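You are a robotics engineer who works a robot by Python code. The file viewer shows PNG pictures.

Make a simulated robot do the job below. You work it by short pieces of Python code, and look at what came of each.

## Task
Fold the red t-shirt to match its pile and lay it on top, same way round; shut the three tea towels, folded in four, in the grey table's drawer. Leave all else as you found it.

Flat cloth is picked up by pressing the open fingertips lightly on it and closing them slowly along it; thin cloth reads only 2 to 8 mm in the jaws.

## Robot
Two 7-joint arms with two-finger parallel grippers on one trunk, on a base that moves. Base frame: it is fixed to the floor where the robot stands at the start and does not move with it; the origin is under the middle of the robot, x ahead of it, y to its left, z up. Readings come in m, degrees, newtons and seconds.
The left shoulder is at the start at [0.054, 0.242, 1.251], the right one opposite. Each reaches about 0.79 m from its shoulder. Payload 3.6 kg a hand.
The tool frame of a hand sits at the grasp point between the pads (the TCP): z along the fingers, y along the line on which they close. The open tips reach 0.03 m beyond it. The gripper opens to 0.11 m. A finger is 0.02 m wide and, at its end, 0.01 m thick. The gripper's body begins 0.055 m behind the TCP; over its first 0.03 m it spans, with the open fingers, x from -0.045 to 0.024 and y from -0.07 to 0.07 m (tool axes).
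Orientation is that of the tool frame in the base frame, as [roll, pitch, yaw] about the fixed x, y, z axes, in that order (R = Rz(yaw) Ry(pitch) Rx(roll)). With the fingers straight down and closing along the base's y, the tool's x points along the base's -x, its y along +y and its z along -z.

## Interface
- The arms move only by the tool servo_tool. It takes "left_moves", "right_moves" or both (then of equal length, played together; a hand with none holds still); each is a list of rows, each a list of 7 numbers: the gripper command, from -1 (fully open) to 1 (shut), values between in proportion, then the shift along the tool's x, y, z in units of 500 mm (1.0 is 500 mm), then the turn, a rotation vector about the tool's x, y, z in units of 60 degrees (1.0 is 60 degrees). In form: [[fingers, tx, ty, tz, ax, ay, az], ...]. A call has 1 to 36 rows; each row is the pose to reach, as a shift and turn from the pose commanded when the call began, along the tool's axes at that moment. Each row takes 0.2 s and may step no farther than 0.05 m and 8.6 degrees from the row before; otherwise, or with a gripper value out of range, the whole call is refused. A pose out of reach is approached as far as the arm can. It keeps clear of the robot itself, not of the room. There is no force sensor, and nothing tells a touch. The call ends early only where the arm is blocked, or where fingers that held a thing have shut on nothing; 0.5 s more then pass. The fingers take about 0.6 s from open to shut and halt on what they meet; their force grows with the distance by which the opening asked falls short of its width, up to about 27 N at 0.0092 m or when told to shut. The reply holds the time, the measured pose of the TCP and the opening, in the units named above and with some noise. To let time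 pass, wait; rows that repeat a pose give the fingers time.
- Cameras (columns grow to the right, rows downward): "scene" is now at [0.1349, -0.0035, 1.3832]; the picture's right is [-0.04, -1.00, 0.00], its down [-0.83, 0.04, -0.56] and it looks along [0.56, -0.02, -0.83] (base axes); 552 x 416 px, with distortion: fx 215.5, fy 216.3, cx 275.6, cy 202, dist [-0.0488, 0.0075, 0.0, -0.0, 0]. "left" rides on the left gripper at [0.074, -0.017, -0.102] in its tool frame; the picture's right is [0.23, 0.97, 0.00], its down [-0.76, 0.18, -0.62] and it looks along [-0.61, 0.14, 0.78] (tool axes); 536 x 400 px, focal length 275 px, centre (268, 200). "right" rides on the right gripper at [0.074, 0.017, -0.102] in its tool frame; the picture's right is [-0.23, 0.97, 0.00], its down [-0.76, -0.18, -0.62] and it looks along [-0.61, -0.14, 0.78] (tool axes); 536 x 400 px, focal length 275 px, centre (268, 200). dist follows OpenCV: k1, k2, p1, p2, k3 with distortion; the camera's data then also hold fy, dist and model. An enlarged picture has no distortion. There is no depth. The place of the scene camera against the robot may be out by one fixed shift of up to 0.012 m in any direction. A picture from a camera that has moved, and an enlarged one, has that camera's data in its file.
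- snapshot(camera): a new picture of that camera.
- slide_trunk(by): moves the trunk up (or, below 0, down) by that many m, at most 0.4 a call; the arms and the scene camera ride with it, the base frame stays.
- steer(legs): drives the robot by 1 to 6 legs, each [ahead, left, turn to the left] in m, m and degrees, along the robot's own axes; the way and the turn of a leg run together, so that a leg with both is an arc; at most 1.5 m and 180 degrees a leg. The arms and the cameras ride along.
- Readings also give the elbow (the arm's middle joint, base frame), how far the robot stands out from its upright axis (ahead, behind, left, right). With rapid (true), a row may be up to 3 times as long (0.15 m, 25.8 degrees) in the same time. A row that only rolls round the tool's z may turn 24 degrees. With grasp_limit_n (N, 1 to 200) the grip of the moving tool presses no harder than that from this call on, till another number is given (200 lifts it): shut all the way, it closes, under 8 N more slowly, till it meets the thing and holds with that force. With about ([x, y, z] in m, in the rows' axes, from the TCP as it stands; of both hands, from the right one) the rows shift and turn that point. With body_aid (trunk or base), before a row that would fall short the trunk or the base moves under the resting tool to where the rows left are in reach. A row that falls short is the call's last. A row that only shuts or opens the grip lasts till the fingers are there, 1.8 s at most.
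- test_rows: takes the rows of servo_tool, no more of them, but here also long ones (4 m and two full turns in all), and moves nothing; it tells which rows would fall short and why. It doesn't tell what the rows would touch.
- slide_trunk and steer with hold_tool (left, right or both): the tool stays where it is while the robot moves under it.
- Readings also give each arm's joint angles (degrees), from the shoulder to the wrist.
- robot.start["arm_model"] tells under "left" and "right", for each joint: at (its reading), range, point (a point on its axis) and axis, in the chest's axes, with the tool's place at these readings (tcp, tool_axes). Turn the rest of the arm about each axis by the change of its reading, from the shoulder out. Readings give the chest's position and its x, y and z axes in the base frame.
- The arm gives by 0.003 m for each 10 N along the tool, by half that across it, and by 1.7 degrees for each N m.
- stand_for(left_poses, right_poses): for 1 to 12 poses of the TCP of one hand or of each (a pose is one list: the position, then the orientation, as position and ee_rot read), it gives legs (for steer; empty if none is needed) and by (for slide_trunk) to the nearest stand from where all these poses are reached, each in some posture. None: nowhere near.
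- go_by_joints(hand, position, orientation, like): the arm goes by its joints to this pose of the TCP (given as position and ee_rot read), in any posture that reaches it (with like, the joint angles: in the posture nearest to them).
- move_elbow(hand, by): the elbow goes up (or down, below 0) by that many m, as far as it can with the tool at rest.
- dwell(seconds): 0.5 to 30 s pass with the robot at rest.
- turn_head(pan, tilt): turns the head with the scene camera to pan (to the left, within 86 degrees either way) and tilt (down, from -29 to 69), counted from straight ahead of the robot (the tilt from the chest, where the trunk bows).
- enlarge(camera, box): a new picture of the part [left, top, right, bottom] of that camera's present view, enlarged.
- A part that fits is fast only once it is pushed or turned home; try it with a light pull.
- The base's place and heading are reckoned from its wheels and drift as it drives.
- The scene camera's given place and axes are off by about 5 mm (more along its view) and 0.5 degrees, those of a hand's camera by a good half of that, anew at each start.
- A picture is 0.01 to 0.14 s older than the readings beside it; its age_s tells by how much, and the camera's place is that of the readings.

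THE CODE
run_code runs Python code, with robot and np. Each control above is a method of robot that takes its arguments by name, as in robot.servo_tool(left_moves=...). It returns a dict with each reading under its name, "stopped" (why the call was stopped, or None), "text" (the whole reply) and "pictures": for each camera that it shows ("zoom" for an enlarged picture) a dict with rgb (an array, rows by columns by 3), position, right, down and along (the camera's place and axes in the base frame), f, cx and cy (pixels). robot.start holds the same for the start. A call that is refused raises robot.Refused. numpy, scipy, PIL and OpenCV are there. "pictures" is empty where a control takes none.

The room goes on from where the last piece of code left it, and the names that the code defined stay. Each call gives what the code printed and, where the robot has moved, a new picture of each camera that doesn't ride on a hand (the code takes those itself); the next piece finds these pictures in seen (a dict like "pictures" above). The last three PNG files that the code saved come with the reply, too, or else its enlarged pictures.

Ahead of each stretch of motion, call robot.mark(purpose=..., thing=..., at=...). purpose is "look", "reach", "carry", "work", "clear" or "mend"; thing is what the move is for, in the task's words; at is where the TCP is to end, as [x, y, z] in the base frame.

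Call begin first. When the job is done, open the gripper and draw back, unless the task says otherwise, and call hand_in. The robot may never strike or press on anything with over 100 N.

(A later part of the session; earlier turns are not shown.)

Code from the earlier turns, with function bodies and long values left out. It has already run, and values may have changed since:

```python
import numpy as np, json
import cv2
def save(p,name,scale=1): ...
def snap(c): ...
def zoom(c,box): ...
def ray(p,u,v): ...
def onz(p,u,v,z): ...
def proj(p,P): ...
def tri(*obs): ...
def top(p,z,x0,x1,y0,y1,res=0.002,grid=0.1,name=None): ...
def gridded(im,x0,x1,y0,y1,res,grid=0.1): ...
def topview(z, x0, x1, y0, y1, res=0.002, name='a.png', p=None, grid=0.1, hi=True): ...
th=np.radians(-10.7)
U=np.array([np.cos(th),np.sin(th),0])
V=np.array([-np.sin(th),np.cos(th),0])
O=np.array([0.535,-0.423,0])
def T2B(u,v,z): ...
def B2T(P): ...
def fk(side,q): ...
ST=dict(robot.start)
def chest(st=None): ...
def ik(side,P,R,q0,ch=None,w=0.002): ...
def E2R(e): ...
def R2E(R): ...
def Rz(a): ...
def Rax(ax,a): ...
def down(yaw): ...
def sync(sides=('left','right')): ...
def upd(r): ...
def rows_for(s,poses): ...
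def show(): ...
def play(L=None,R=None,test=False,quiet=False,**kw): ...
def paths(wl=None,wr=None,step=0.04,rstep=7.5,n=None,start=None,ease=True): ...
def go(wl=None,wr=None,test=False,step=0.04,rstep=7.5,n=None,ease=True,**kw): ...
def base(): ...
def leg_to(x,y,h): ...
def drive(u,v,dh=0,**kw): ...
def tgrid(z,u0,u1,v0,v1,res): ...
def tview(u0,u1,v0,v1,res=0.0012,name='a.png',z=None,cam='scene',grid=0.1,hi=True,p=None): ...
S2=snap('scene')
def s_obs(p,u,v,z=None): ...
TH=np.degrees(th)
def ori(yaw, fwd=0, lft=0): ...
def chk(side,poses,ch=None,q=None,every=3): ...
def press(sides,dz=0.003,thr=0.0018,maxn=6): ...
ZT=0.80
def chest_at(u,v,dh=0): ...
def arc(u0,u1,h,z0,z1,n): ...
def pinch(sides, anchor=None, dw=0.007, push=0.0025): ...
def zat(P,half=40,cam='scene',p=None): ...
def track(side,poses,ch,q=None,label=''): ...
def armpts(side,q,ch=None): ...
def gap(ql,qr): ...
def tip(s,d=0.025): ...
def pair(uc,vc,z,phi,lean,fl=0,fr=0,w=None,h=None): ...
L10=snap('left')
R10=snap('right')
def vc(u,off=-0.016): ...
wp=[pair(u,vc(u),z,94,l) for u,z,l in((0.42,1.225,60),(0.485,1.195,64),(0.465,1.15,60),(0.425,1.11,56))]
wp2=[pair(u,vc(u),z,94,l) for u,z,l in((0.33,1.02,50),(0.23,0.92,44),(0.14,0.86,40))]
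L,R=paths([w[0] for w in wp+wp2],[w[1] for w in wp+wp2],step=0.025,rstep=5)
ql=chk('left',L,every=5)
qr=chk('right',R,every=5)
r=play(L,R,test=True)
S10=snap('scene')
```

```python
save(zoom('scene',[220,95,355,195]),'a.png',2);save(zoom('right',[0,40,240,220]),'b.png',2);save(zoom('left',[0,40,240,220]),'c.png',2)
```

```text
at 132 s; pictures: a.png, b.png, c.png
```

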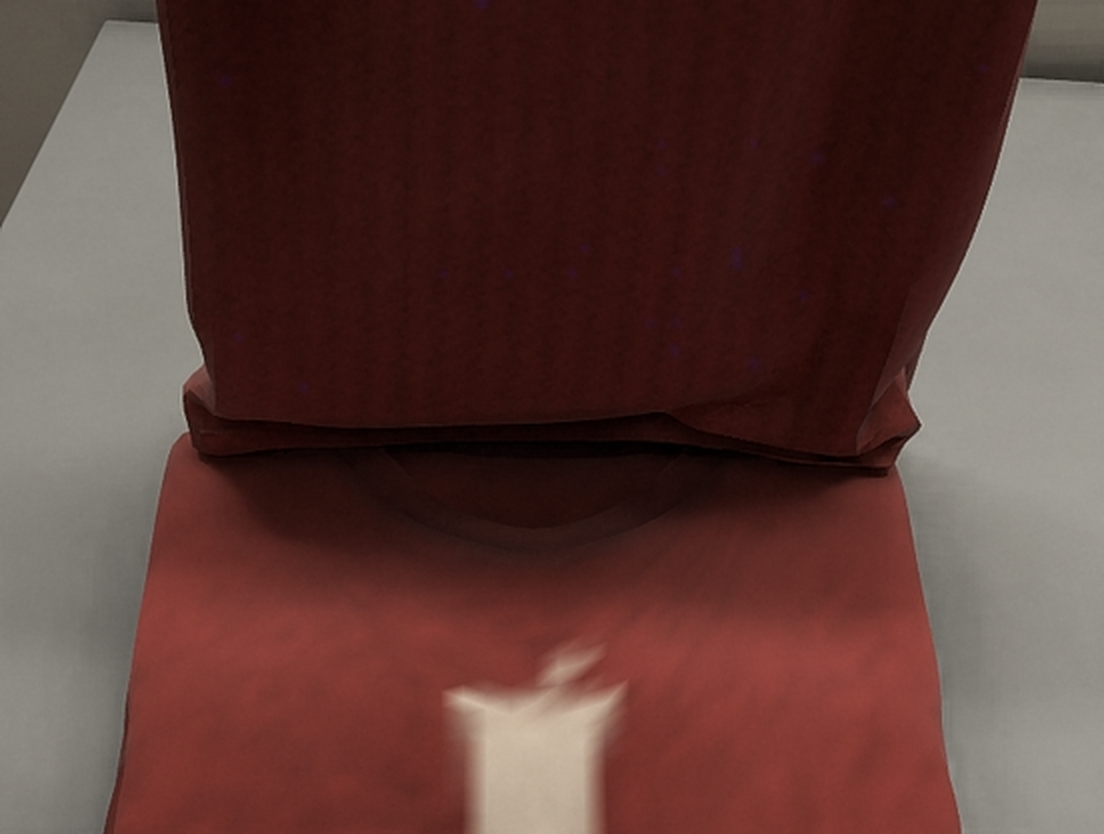

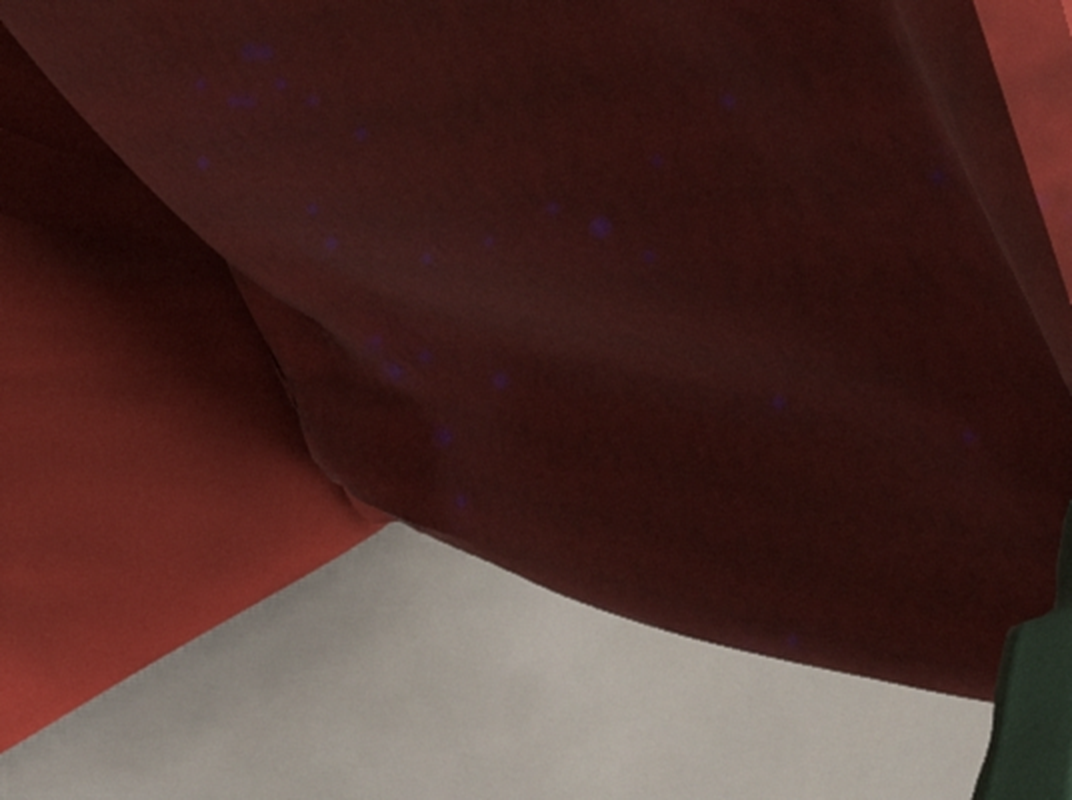

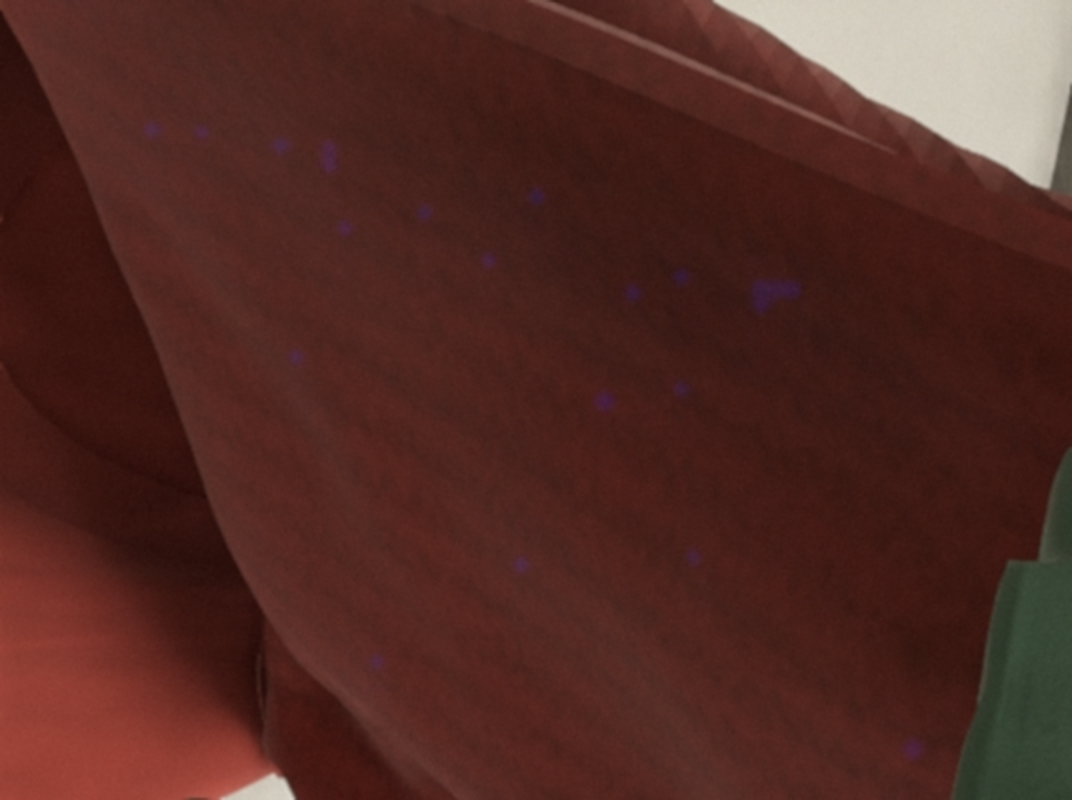

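```python
robot.mark(purpose='mend',thing='red t-shirt',at=list(T2B(0.40,1.73,1.15)))
wp=[pair(u,vc(u),z,94,l) for u,z,l in((0.455,1.17,60),(0.50,1.195,64),(0.545,1.18,67),(0.545,1.143,67),(0.49,1.14,63),(0.425,1.135,57))]
L,R=paths([w[0] for w in wp],[w[1] for w in wp],step=0.018)
r=play(L,R,test=True)
if 'every row' in r['text']: play(L,R)
save(zoom('scene',[220,95,355,195]),'a.png',2)
```

```text
every row is in reach
left B [1.2474 1.2041 1.148 ] T [0.3979 1.7311 1.148 ] rot [122.9, 0.0, 83.1] w 0.0076 err [ 0.5 -0.5 -0.6] q [109.5, 15.1, -79.0, 77.8, 71.7, -89.8, -1.8]
right B [1.2247 1.012  1.1482] T [0.4113 1.5381 1.1482] rot [123.1, -0.1, 83.5] w 0.0072 err [ 0.4 -0.3 -0.4] q [122.5, 28.6, -98.2, 87.5, -146.3, 79.2, -42.4]
at 137 s; pictures: scene, a.png
```

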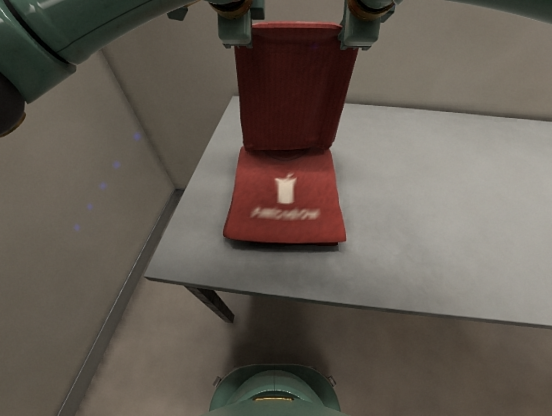

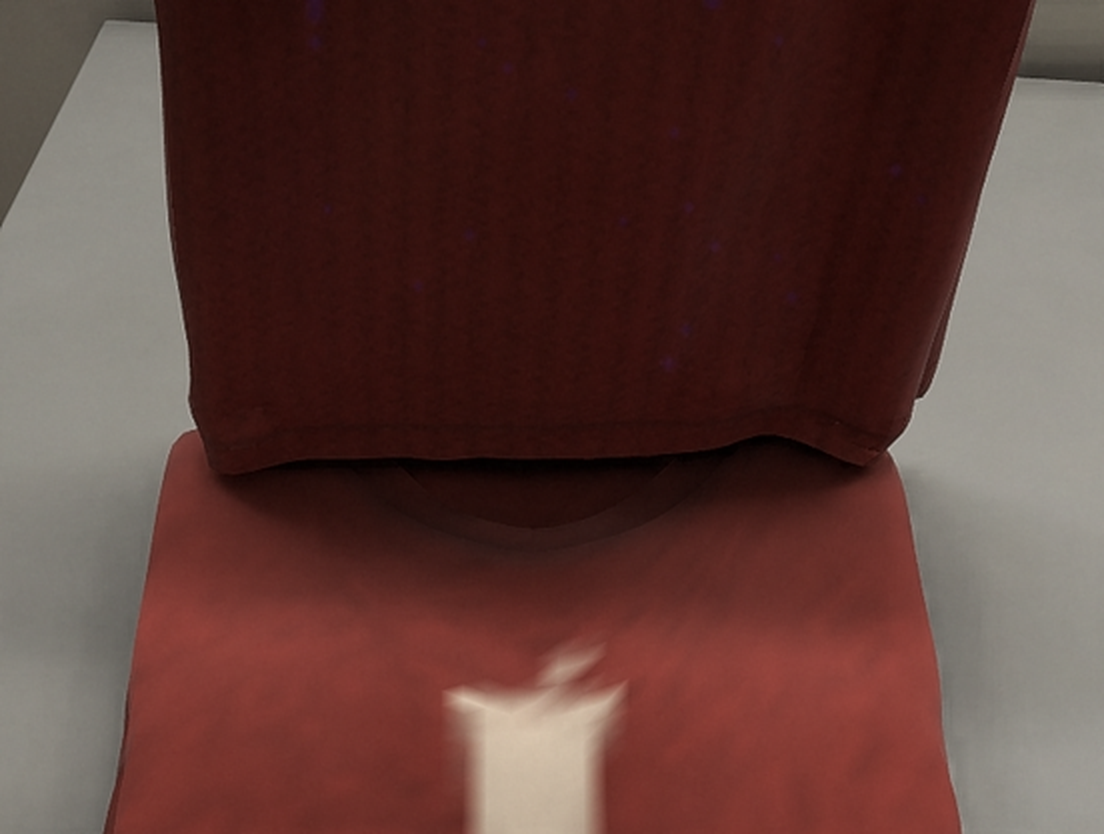

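```python
robot.mark(purpose='carry',thing='red t-shirt',at=list(T2B(0.125,1.71,0.88)))
wp=[pair(u,vc(u),z,94,l) for u,z,l in((0.395,1.11,54),(0.345,1.05,50))]
go([w[0] for w in wp],[w[1] for w in wp],step=0.018)
save(zoom('scene',[205,85,365,205]),'a.png',2);save(snap('left'),'b.png',1);save(snap('right'),'c.png',1)
```

```text
left B [1.169  1.2136 1.0659] T [0.3191 1.7259 1.0659] rot [129.7, -0.2, 83.3] w 0.0076 err [-0.  -0.1 -0.2] q [104.3, 22.3, -82.9, 99.7, 76.7, -101.2, 16.1]
right B [1.1465 1.0217 1.0659] T [0.3326 1.5331 1.0659] rot [129.9, -0.1, 83.1] w 0.0072 err [ 0.   0.3 -0.2] q [120.2, 34.5, -102.2, 108.0, -151.6, 87.5, -31.5]
at 140 s; pictures: scene, a.png, b.png, c.png
```

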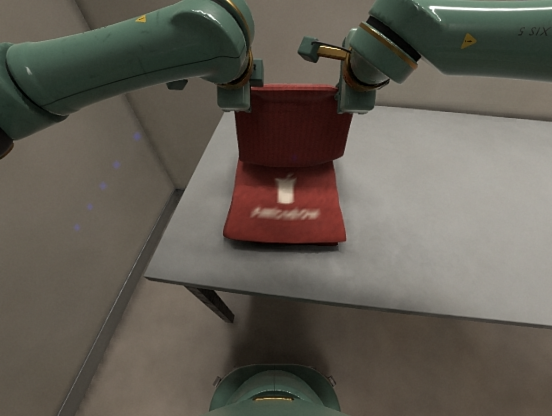

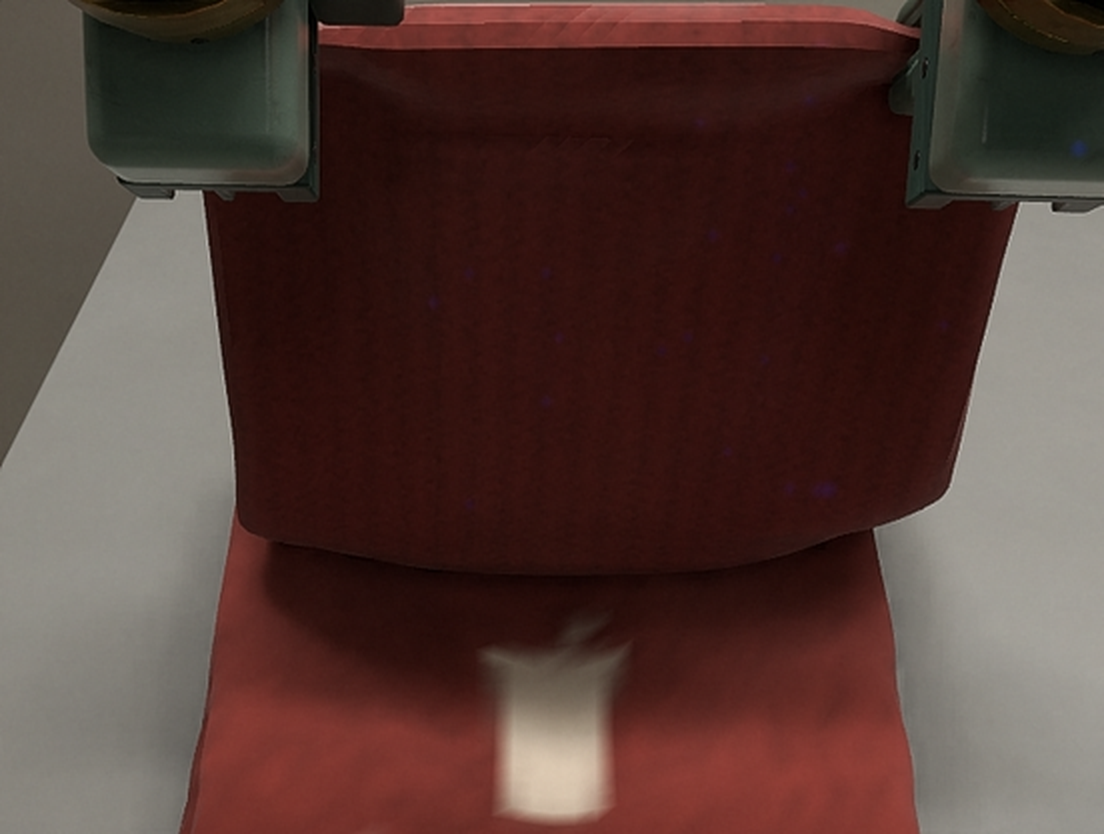

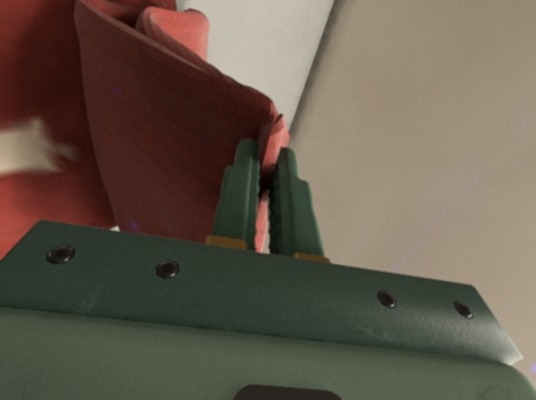

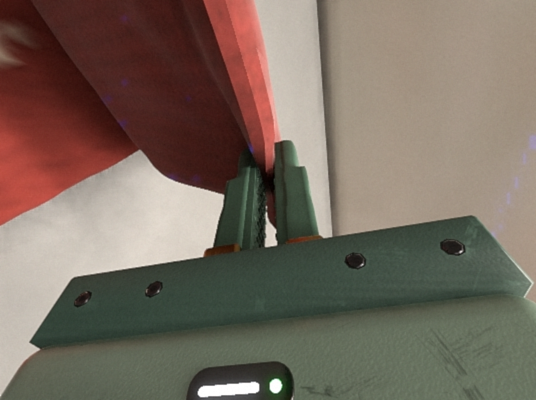

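```python
wp=[pair(u,vc(u,-0.009),z,94,l) for u,z,l in((0.25,0.96,45),(0.165,0.885,40))]
L,R=paths([w[0] for w in wp],[w[1] for w in wp],step=0.018);r=play(L,R,test=True)
if 'every row' in r['text']: play(L,R)
S10=snap('scene');im=tview(-0.05,0.65,1.3,2.05,0.0007,p=S10,z=0.85,grid=0.05);save(snap('left'),'b.png',1);save(snap('right'),'c.png',1)
```

```text
every row is in reach
left B [0.9937 1.2416 0.9044] T [0.1417 1.7208 0.9044] rot [140.0, 0.1, 83.2] w 0.0074 err [-0.5  0.3  0.2] q [92.1, 27.0, -99.5, 131.4, 74.8, -116.5, 52.2]
right B [0.9705 1.0492 0.9049] T [0.1546 1.5275 0.9049] rot [139.9, 0.0, 83.2] w 0.0072 err [-1.1  0.2  0.7] q [123.1, 23.1, -131.2, 137.7, -164.6, 90.2, 13.2]
at 144 s; pictures: scene, a.png, b.png, c.png
```

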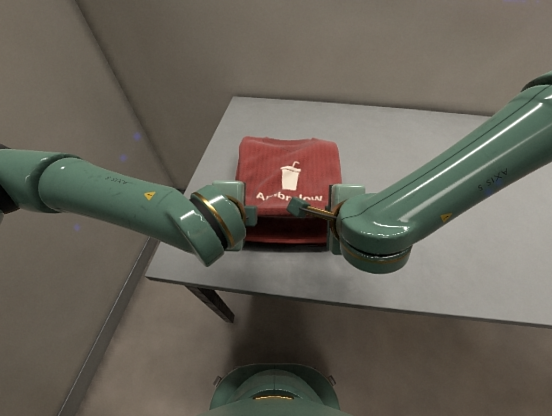

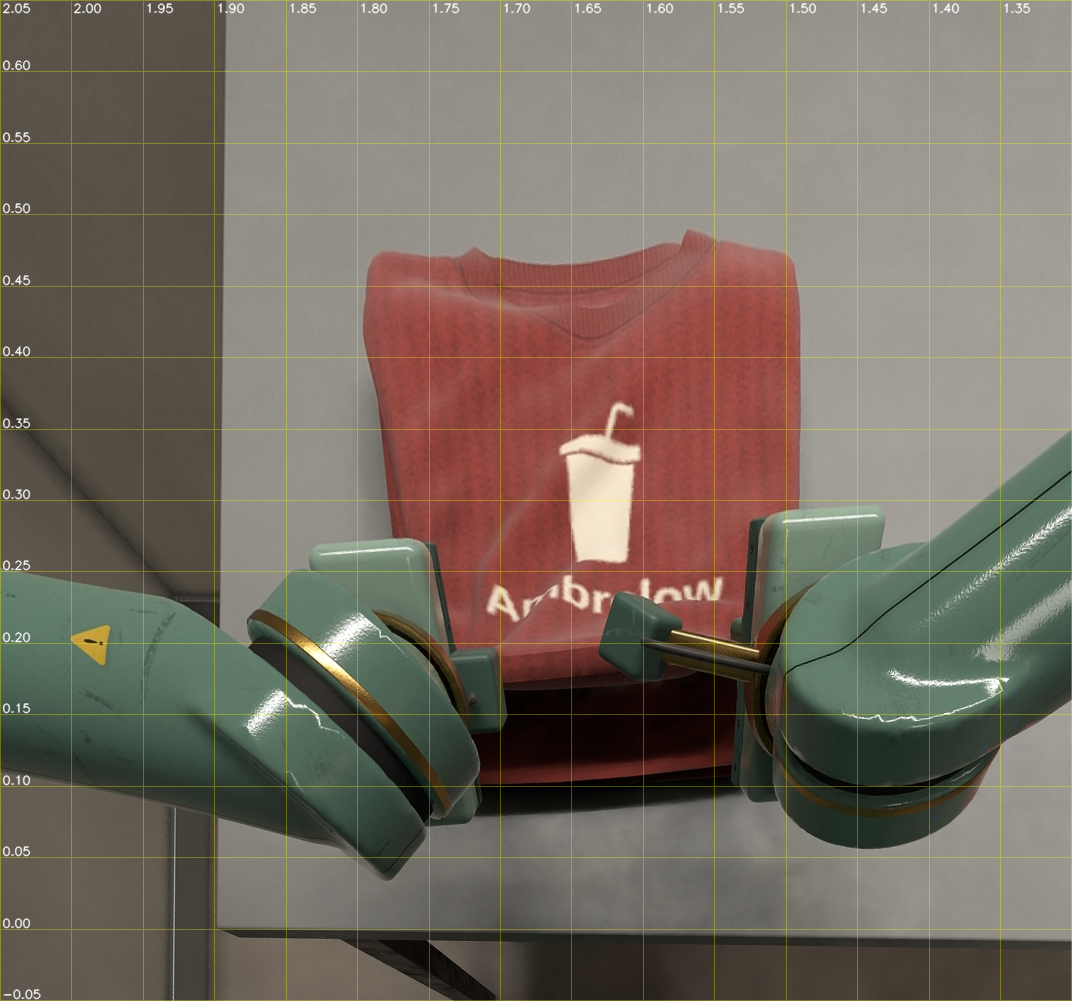

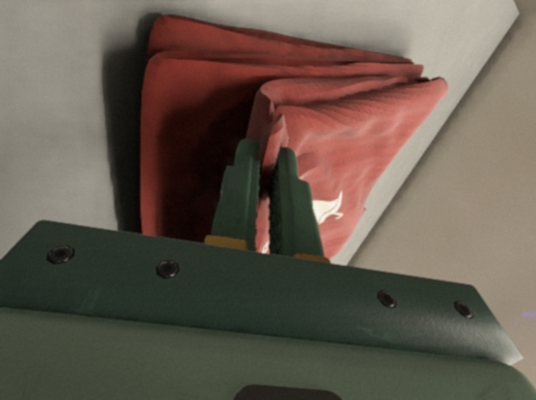

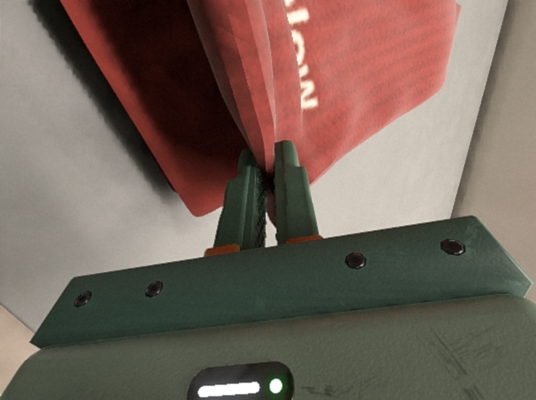

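```python
wp=[pair(0.135,vc(0.135,-0.007),0.857,94,34,w=0.0)]
L,R=paths([w[0] for w in wp],[w[1] for w in wp],step=0.012)
o=[pair(0.134,vc(0.134,-0.007),0.858,94,33,w=0.02),pair(0.133,vc(0.133,-0.007),0.859,94,32,w=0.032),pair(0.131,vc(0.131,-0.007),0.86,94,31,w=0.034)]
wp=[pair(0.10,vc(0.1,-0.007),0.88,94,22,w=0.034),pair(0.085,vc(0.085),0.94,94,12,w=0.045,h=0.12),pair(0.11,vc(0.1),0.99,94,5,w=0.05,h=0.2)]
L2_,R2_=paths([w[0] for w in wp],[w[1] for w in wp],step=0.02,start={'left':o[-1][0],'right':o[-1][1]})
Lo=[x[0] for x in o]+L2_;Ro=[x[1] for x in o]+R2_
r=play(L+Lo,R+Ro,test=True)
if 'every row' in r['text']:
    play(L,R)
    robot.mark(purpose='clear',thing='red t-shirt',at=list(Lo[-1][0]))
    play(Lo,Ro)
S10=snap('scene');im=tview(-0.05,0.65,1.3,2.05,0.0007,p=S10,z=0.85,grid=0.05);save(snap('left'),'b.png',2);save(snap('right'),'c.png',2)
```

```text
every row is in reach
left B [0.967  1.2463 0.8791] T [0.1146 1.7205 0.8791] rot [145.9, -0.1, 83.1] w 0.008 err [ 0.2 -0.2  1.4] q [89.8, 26.9, -101.0, 132.6, 77.3, -116.0, 53.7]
right B [0.9433 1.0547 0.8785] T [0.1268 1.5278 0.8785] rot [145.7, 0.0, 83.1] w 0.0074 err [-0.9  0.5  0.8] q [118.9, 22.4, -130.9, 138.6, -162.9, 89.8, 14.3]
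left B [0.9637 1.3409 1.0154] T [0.0937 1.8128 1.0154] rot [174.9, 0.1, 83.1] w 0.0492 err [-0.1 -0.1  0.5] q [110.3, 45.9, -84.0, 127.0, 136.4, -116.7, 28.1]
right B [0.9174 0.9436 1.0149] T [0.122  1.4138 1.0149] rot [174.9, 0.1, 83.2] w 0.0494 err [ 0.2 -0.1 -0. ] q [143.2, 56.2, -120.8, 132.3, -103.0, 93.2, -46.4]
at 150 s; pictures: scene, a.png, b.png, c.png
```

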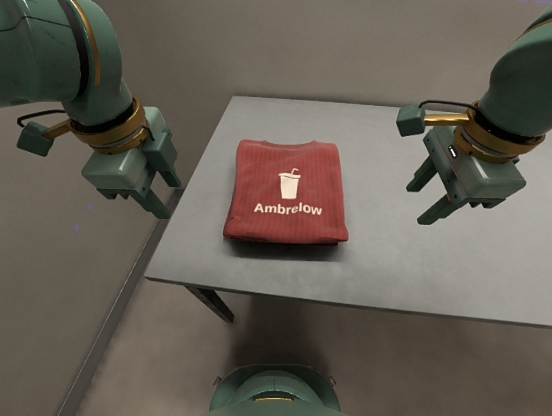

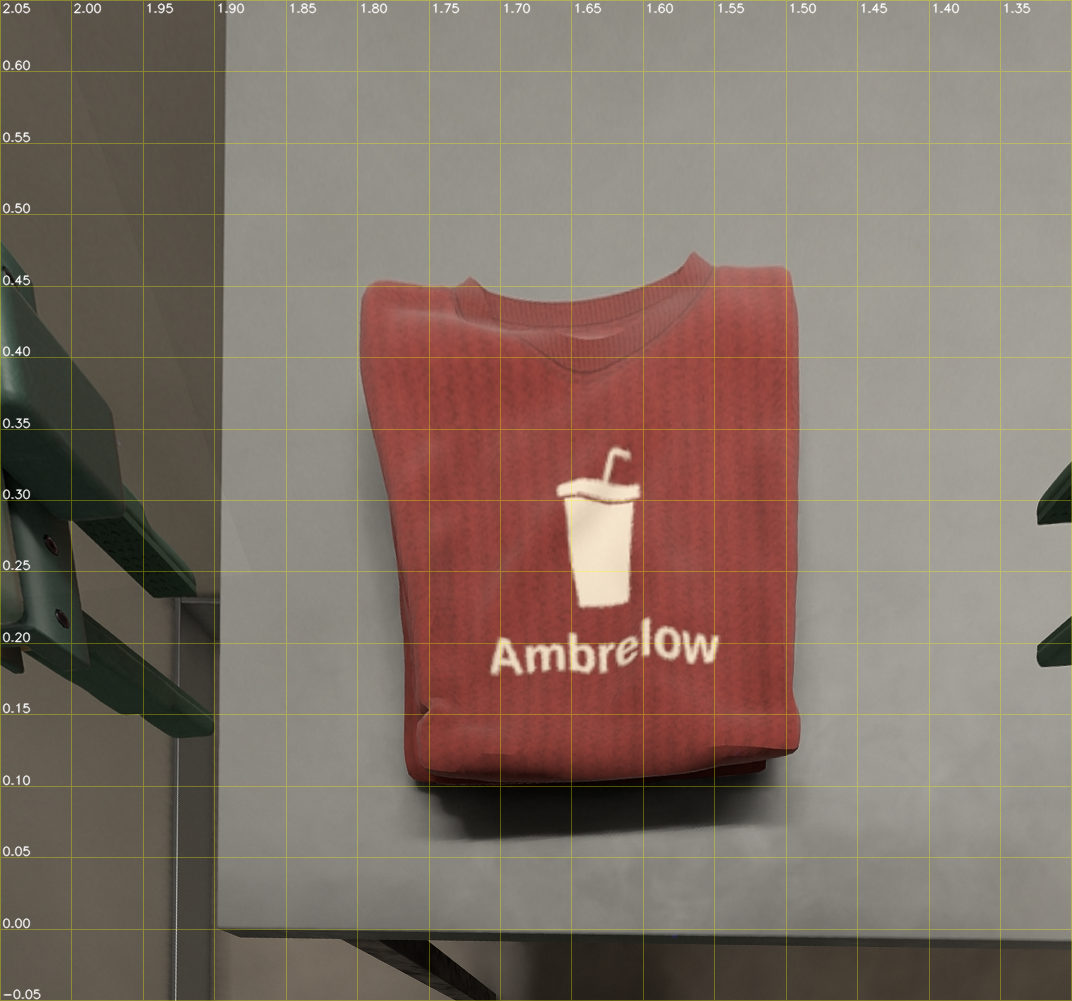

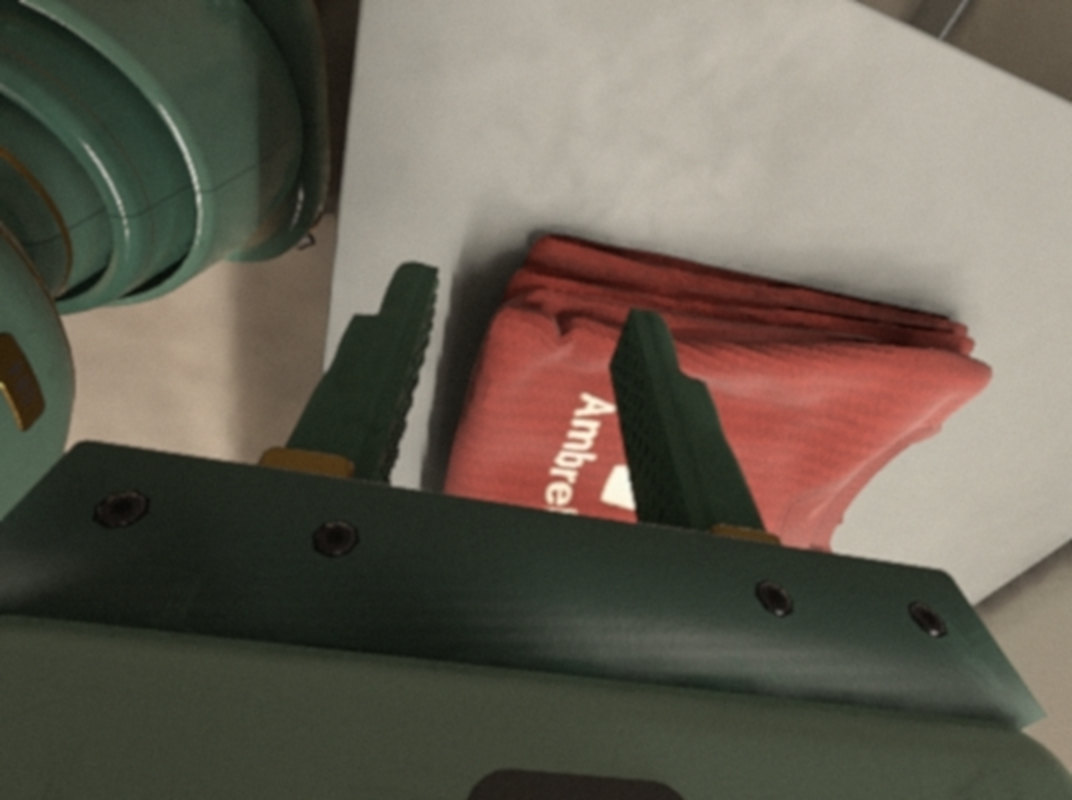

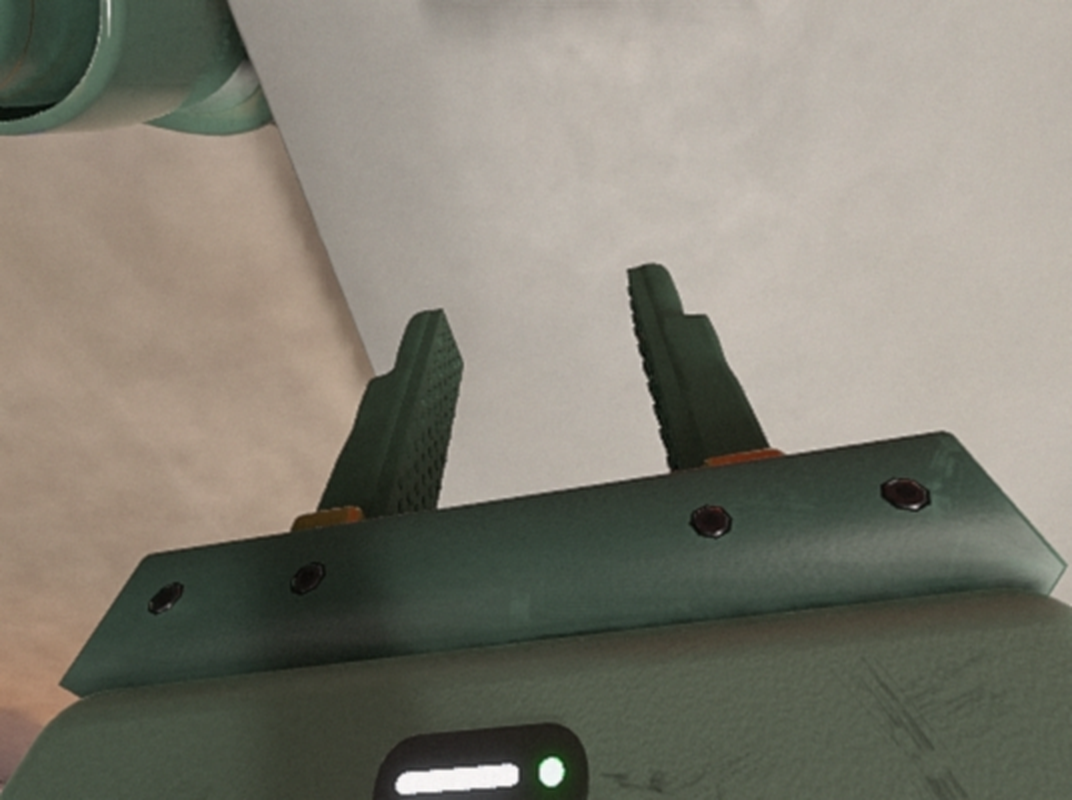

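```python
save(zoom('left',[330,100,520,240]),'a.png',2);save(zoom('left',[215,90,355,195]),'b.png',2)
```

```text
at 150 s; pictures: a.png, b.png
```

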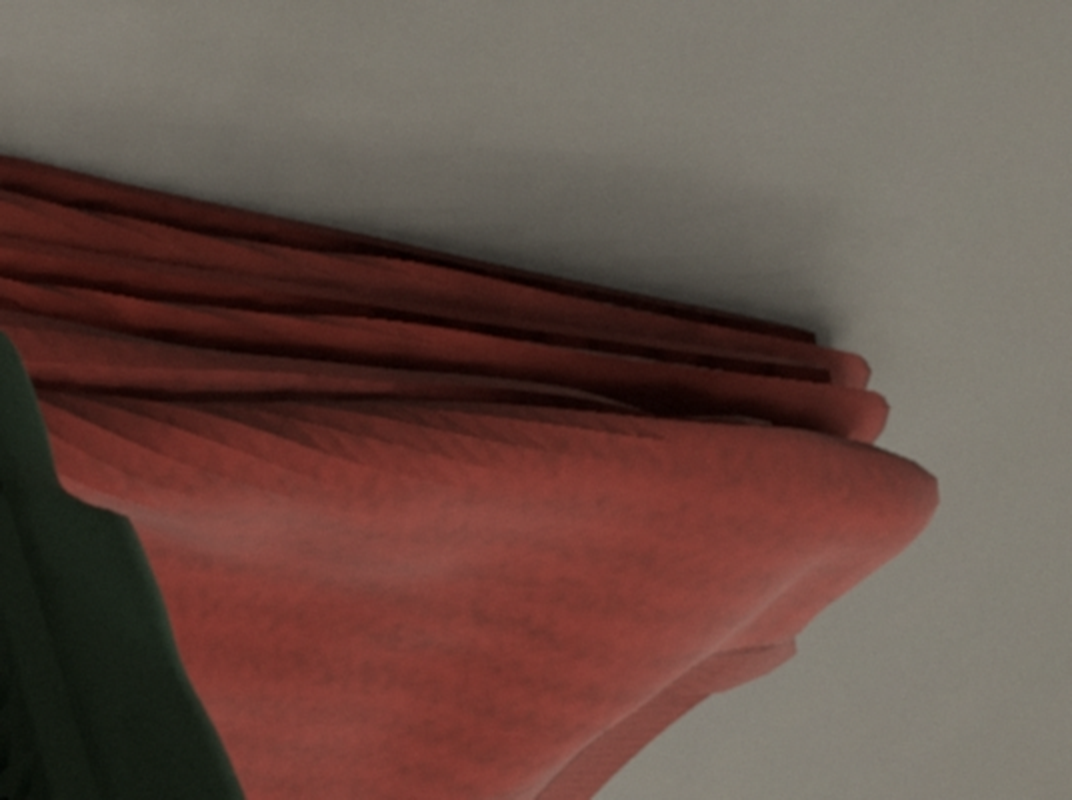

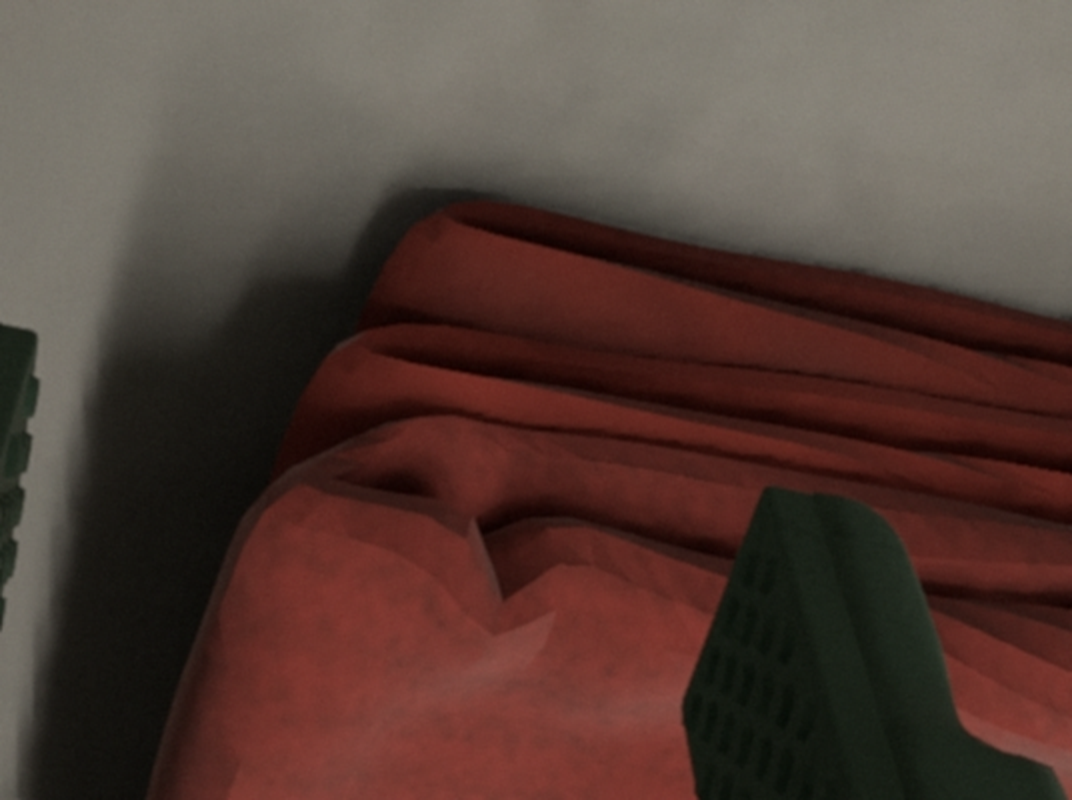

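```python
def R2B(x,y,z):
    b=base();return np.array([b[0],b[1],0])+Rz(b[2])@np.array([x,y,z])
def B2R(P):
    b=base();return Rz(-b[2])@(np.array(P)-np.array([b[0],b[1],0]))
def DH(): return base()[2]-TH
robot.mark(purpose='reach',thing='blue tea towel',at=list(T2B(0.32,0.58,0.835)))
go([(R2B(0.36,0.40,1.0),ori(90+DH()),0.05)],[(R2B(0.36,-0.42,1.0),ori(90+DH()),0.05)],quiet=True)
drive(-0.31,0.50,0)
S11=snap('scene');im=tview(-0.1,0.85,-0.1,0.9,0.001,p=S11,z=0.81)
```

```text
leg [-0.074 -1.099 -6.3  ] stopped None base T [-0.297  0.467  0.   ] dh 0.6
at 159 s; pictures: scene, a.png
```

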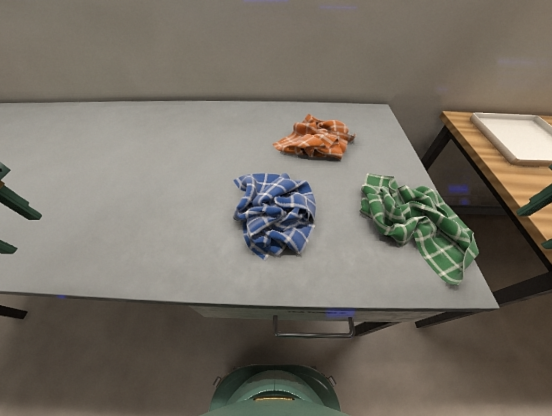

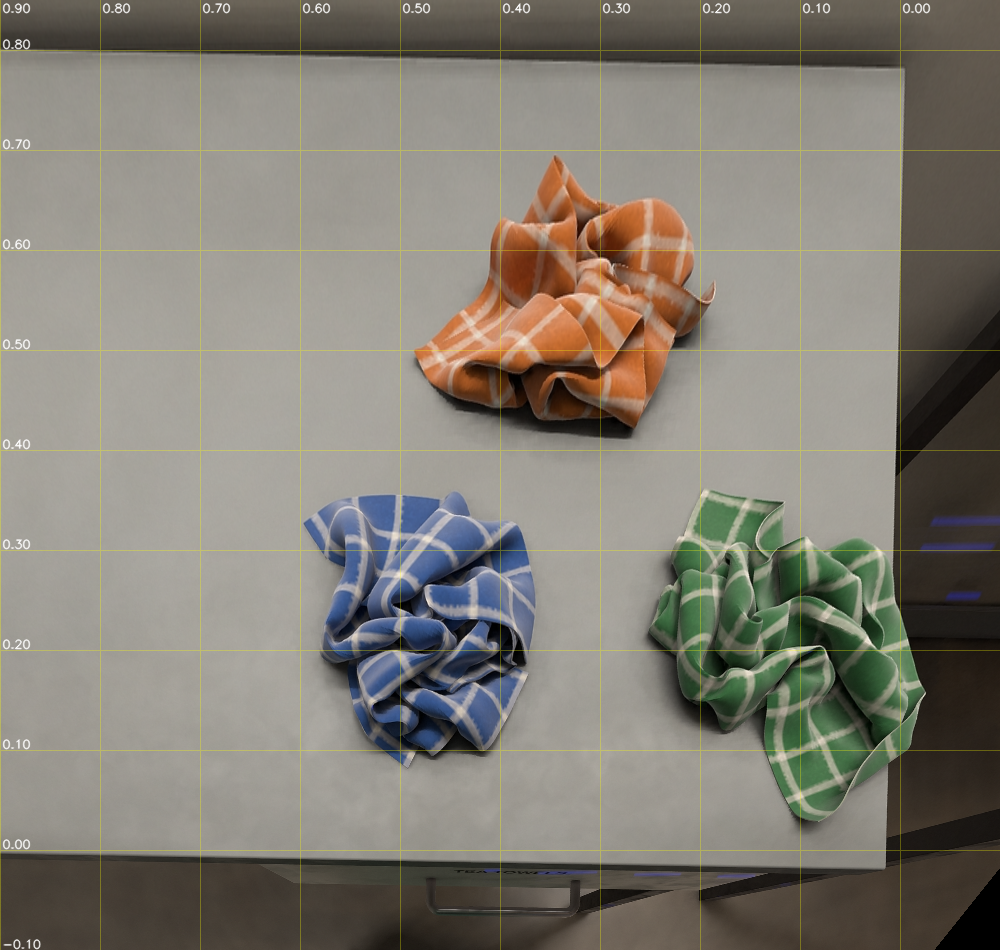

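```python
def refit(vs,p=None,vcorner=None,apply=True):
    global O,U,V,th,TH
    p=p or snap('scene');g=p['rgb'].astype(np.float32).mean(-1);pts=[]
    us=np.arange(-0.04,0.04,0.0005)
    for v in vs:
        prof=0
        for dv in(-0.01,0,0.01):
            uv=proj(p,np.array([T2B(u,v+dv,ZT) for u in us])).astype(np.float32)
            prof=prof+cv2.remap(g,uv[None,:,0],uv[None,:,1],cv2.INTER_CUBIC)[0]/3
        d=np.convolve(np.gradient(prof),np.ones(5)/5,'same');i=5+np.argmax(d[5:-5])
        if d[i]>1.0: pts.append((v,us[i]))
    pts=np.array(pts);keep=np.ones(len(pts),bool)
    for _ in range(4):
        k,c=np.polyfit(pts[keep,0],pts[keep,1],1);res=pts[:,1]-k*pts[:,0]-c;keep=np.abs(res)<max(0.002,np.percentile(np.abs(res),70))
    print('edge fit: u0 %.4f, turn %.2f deg, n %d/%d, res %.4f'%(c,-np.degrees(np.arctan(k)),keep.sum(),len(vs),np.abs(res[keep]).max()))
    if apply:
        O=O+c*U+(vcorner or 0)*V;th=th-np.arctan(k);TH=np.degrees(th);U=np.array([np.cos(th),np.sin(th),0]);V=np.array([-np.sin(th),np.cos(th),0])
refit(np.arange(0.05,1.0,0.05),S11,vcorner=0.005)
Zb=zat(T2B(0.22,0.48,0.82),58);save(Zb,'a.png',2)
Zg=zat(T2B(0.19,0.11,0.82),75);save(Zg,'b.png',2)
Zo=zat(T2B(0.53,0.33,0.82),48);save(Zo,'c.png',2)
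```

```text
edge fit: u0 -0.0164, turn -1.06 deg, n 19/19, res 0.0007
at 159 s; pictures: a.png, b.png, c.png
```

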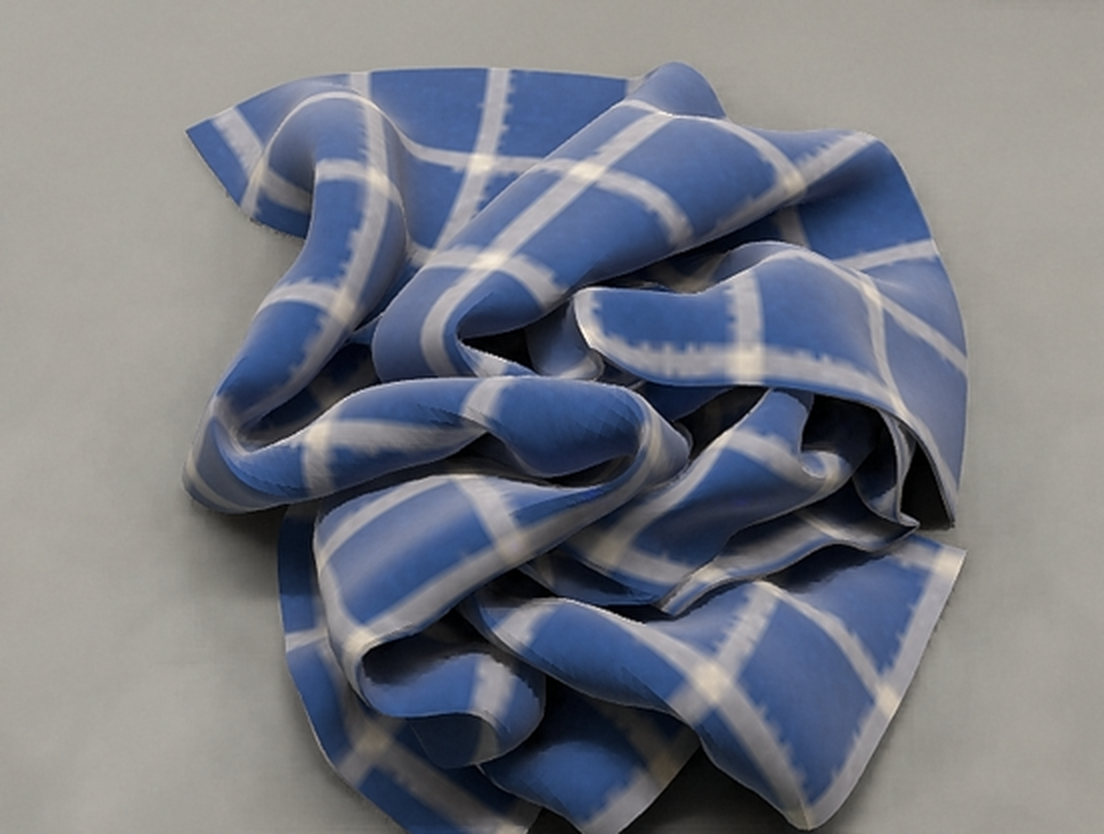

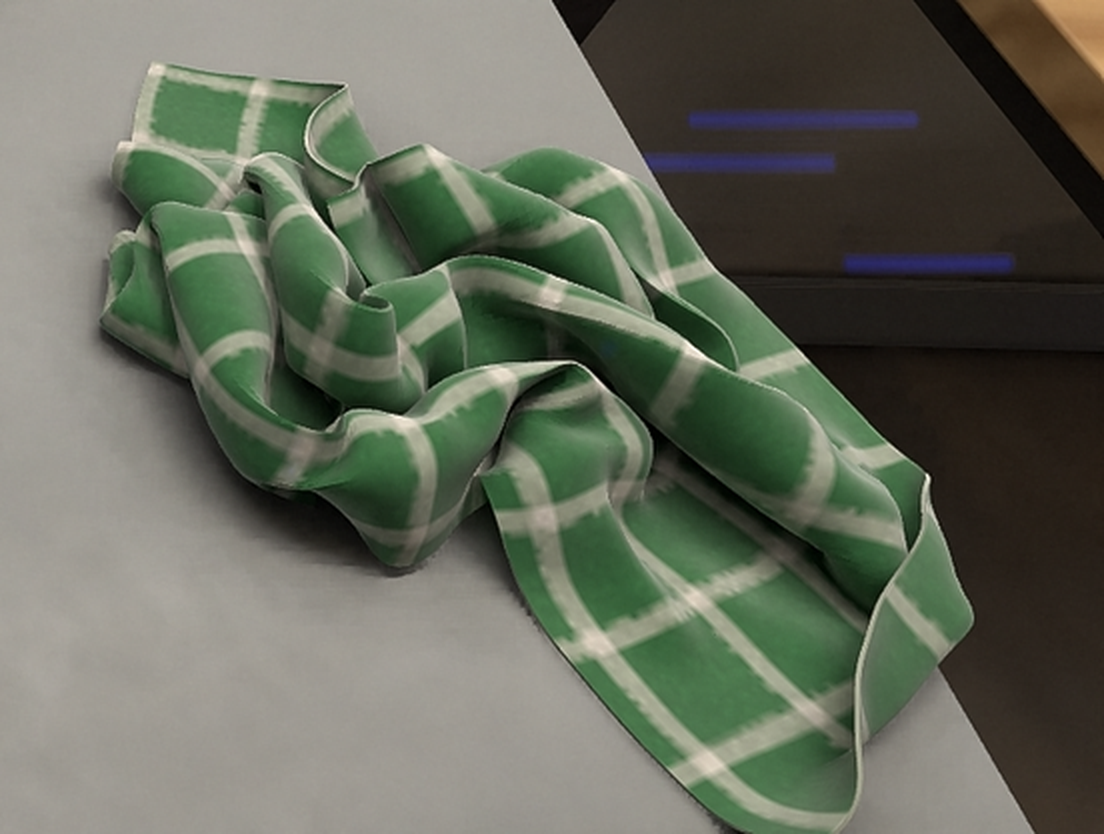

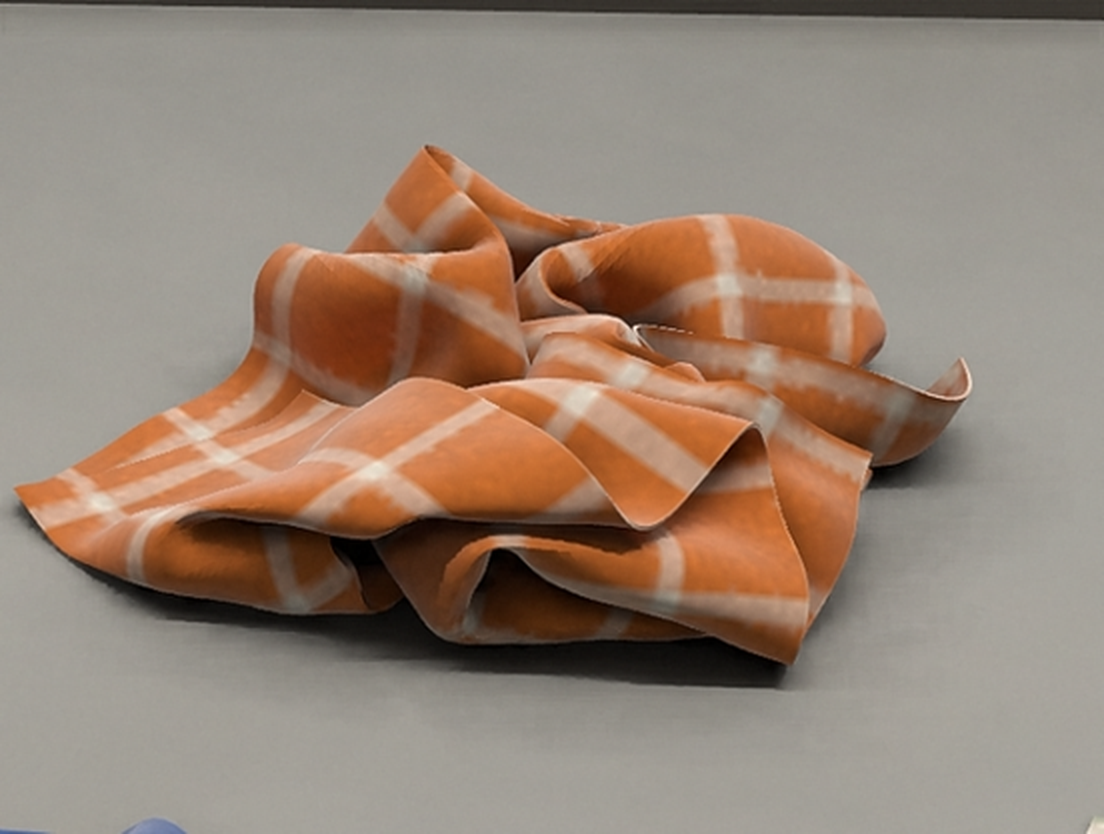

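```python
Zb1=zat(T2B(0.15,0.46,0.81),42);save(Zb1,'a.png',2)
Zb2=zat(T2B(0.27,0.42,0.82),36);save(Zb2,'b.png',2)
save(snap('left'),'c.png',2)
```

```text
at 159 s; pictures: a.png, b.png, c.png
```

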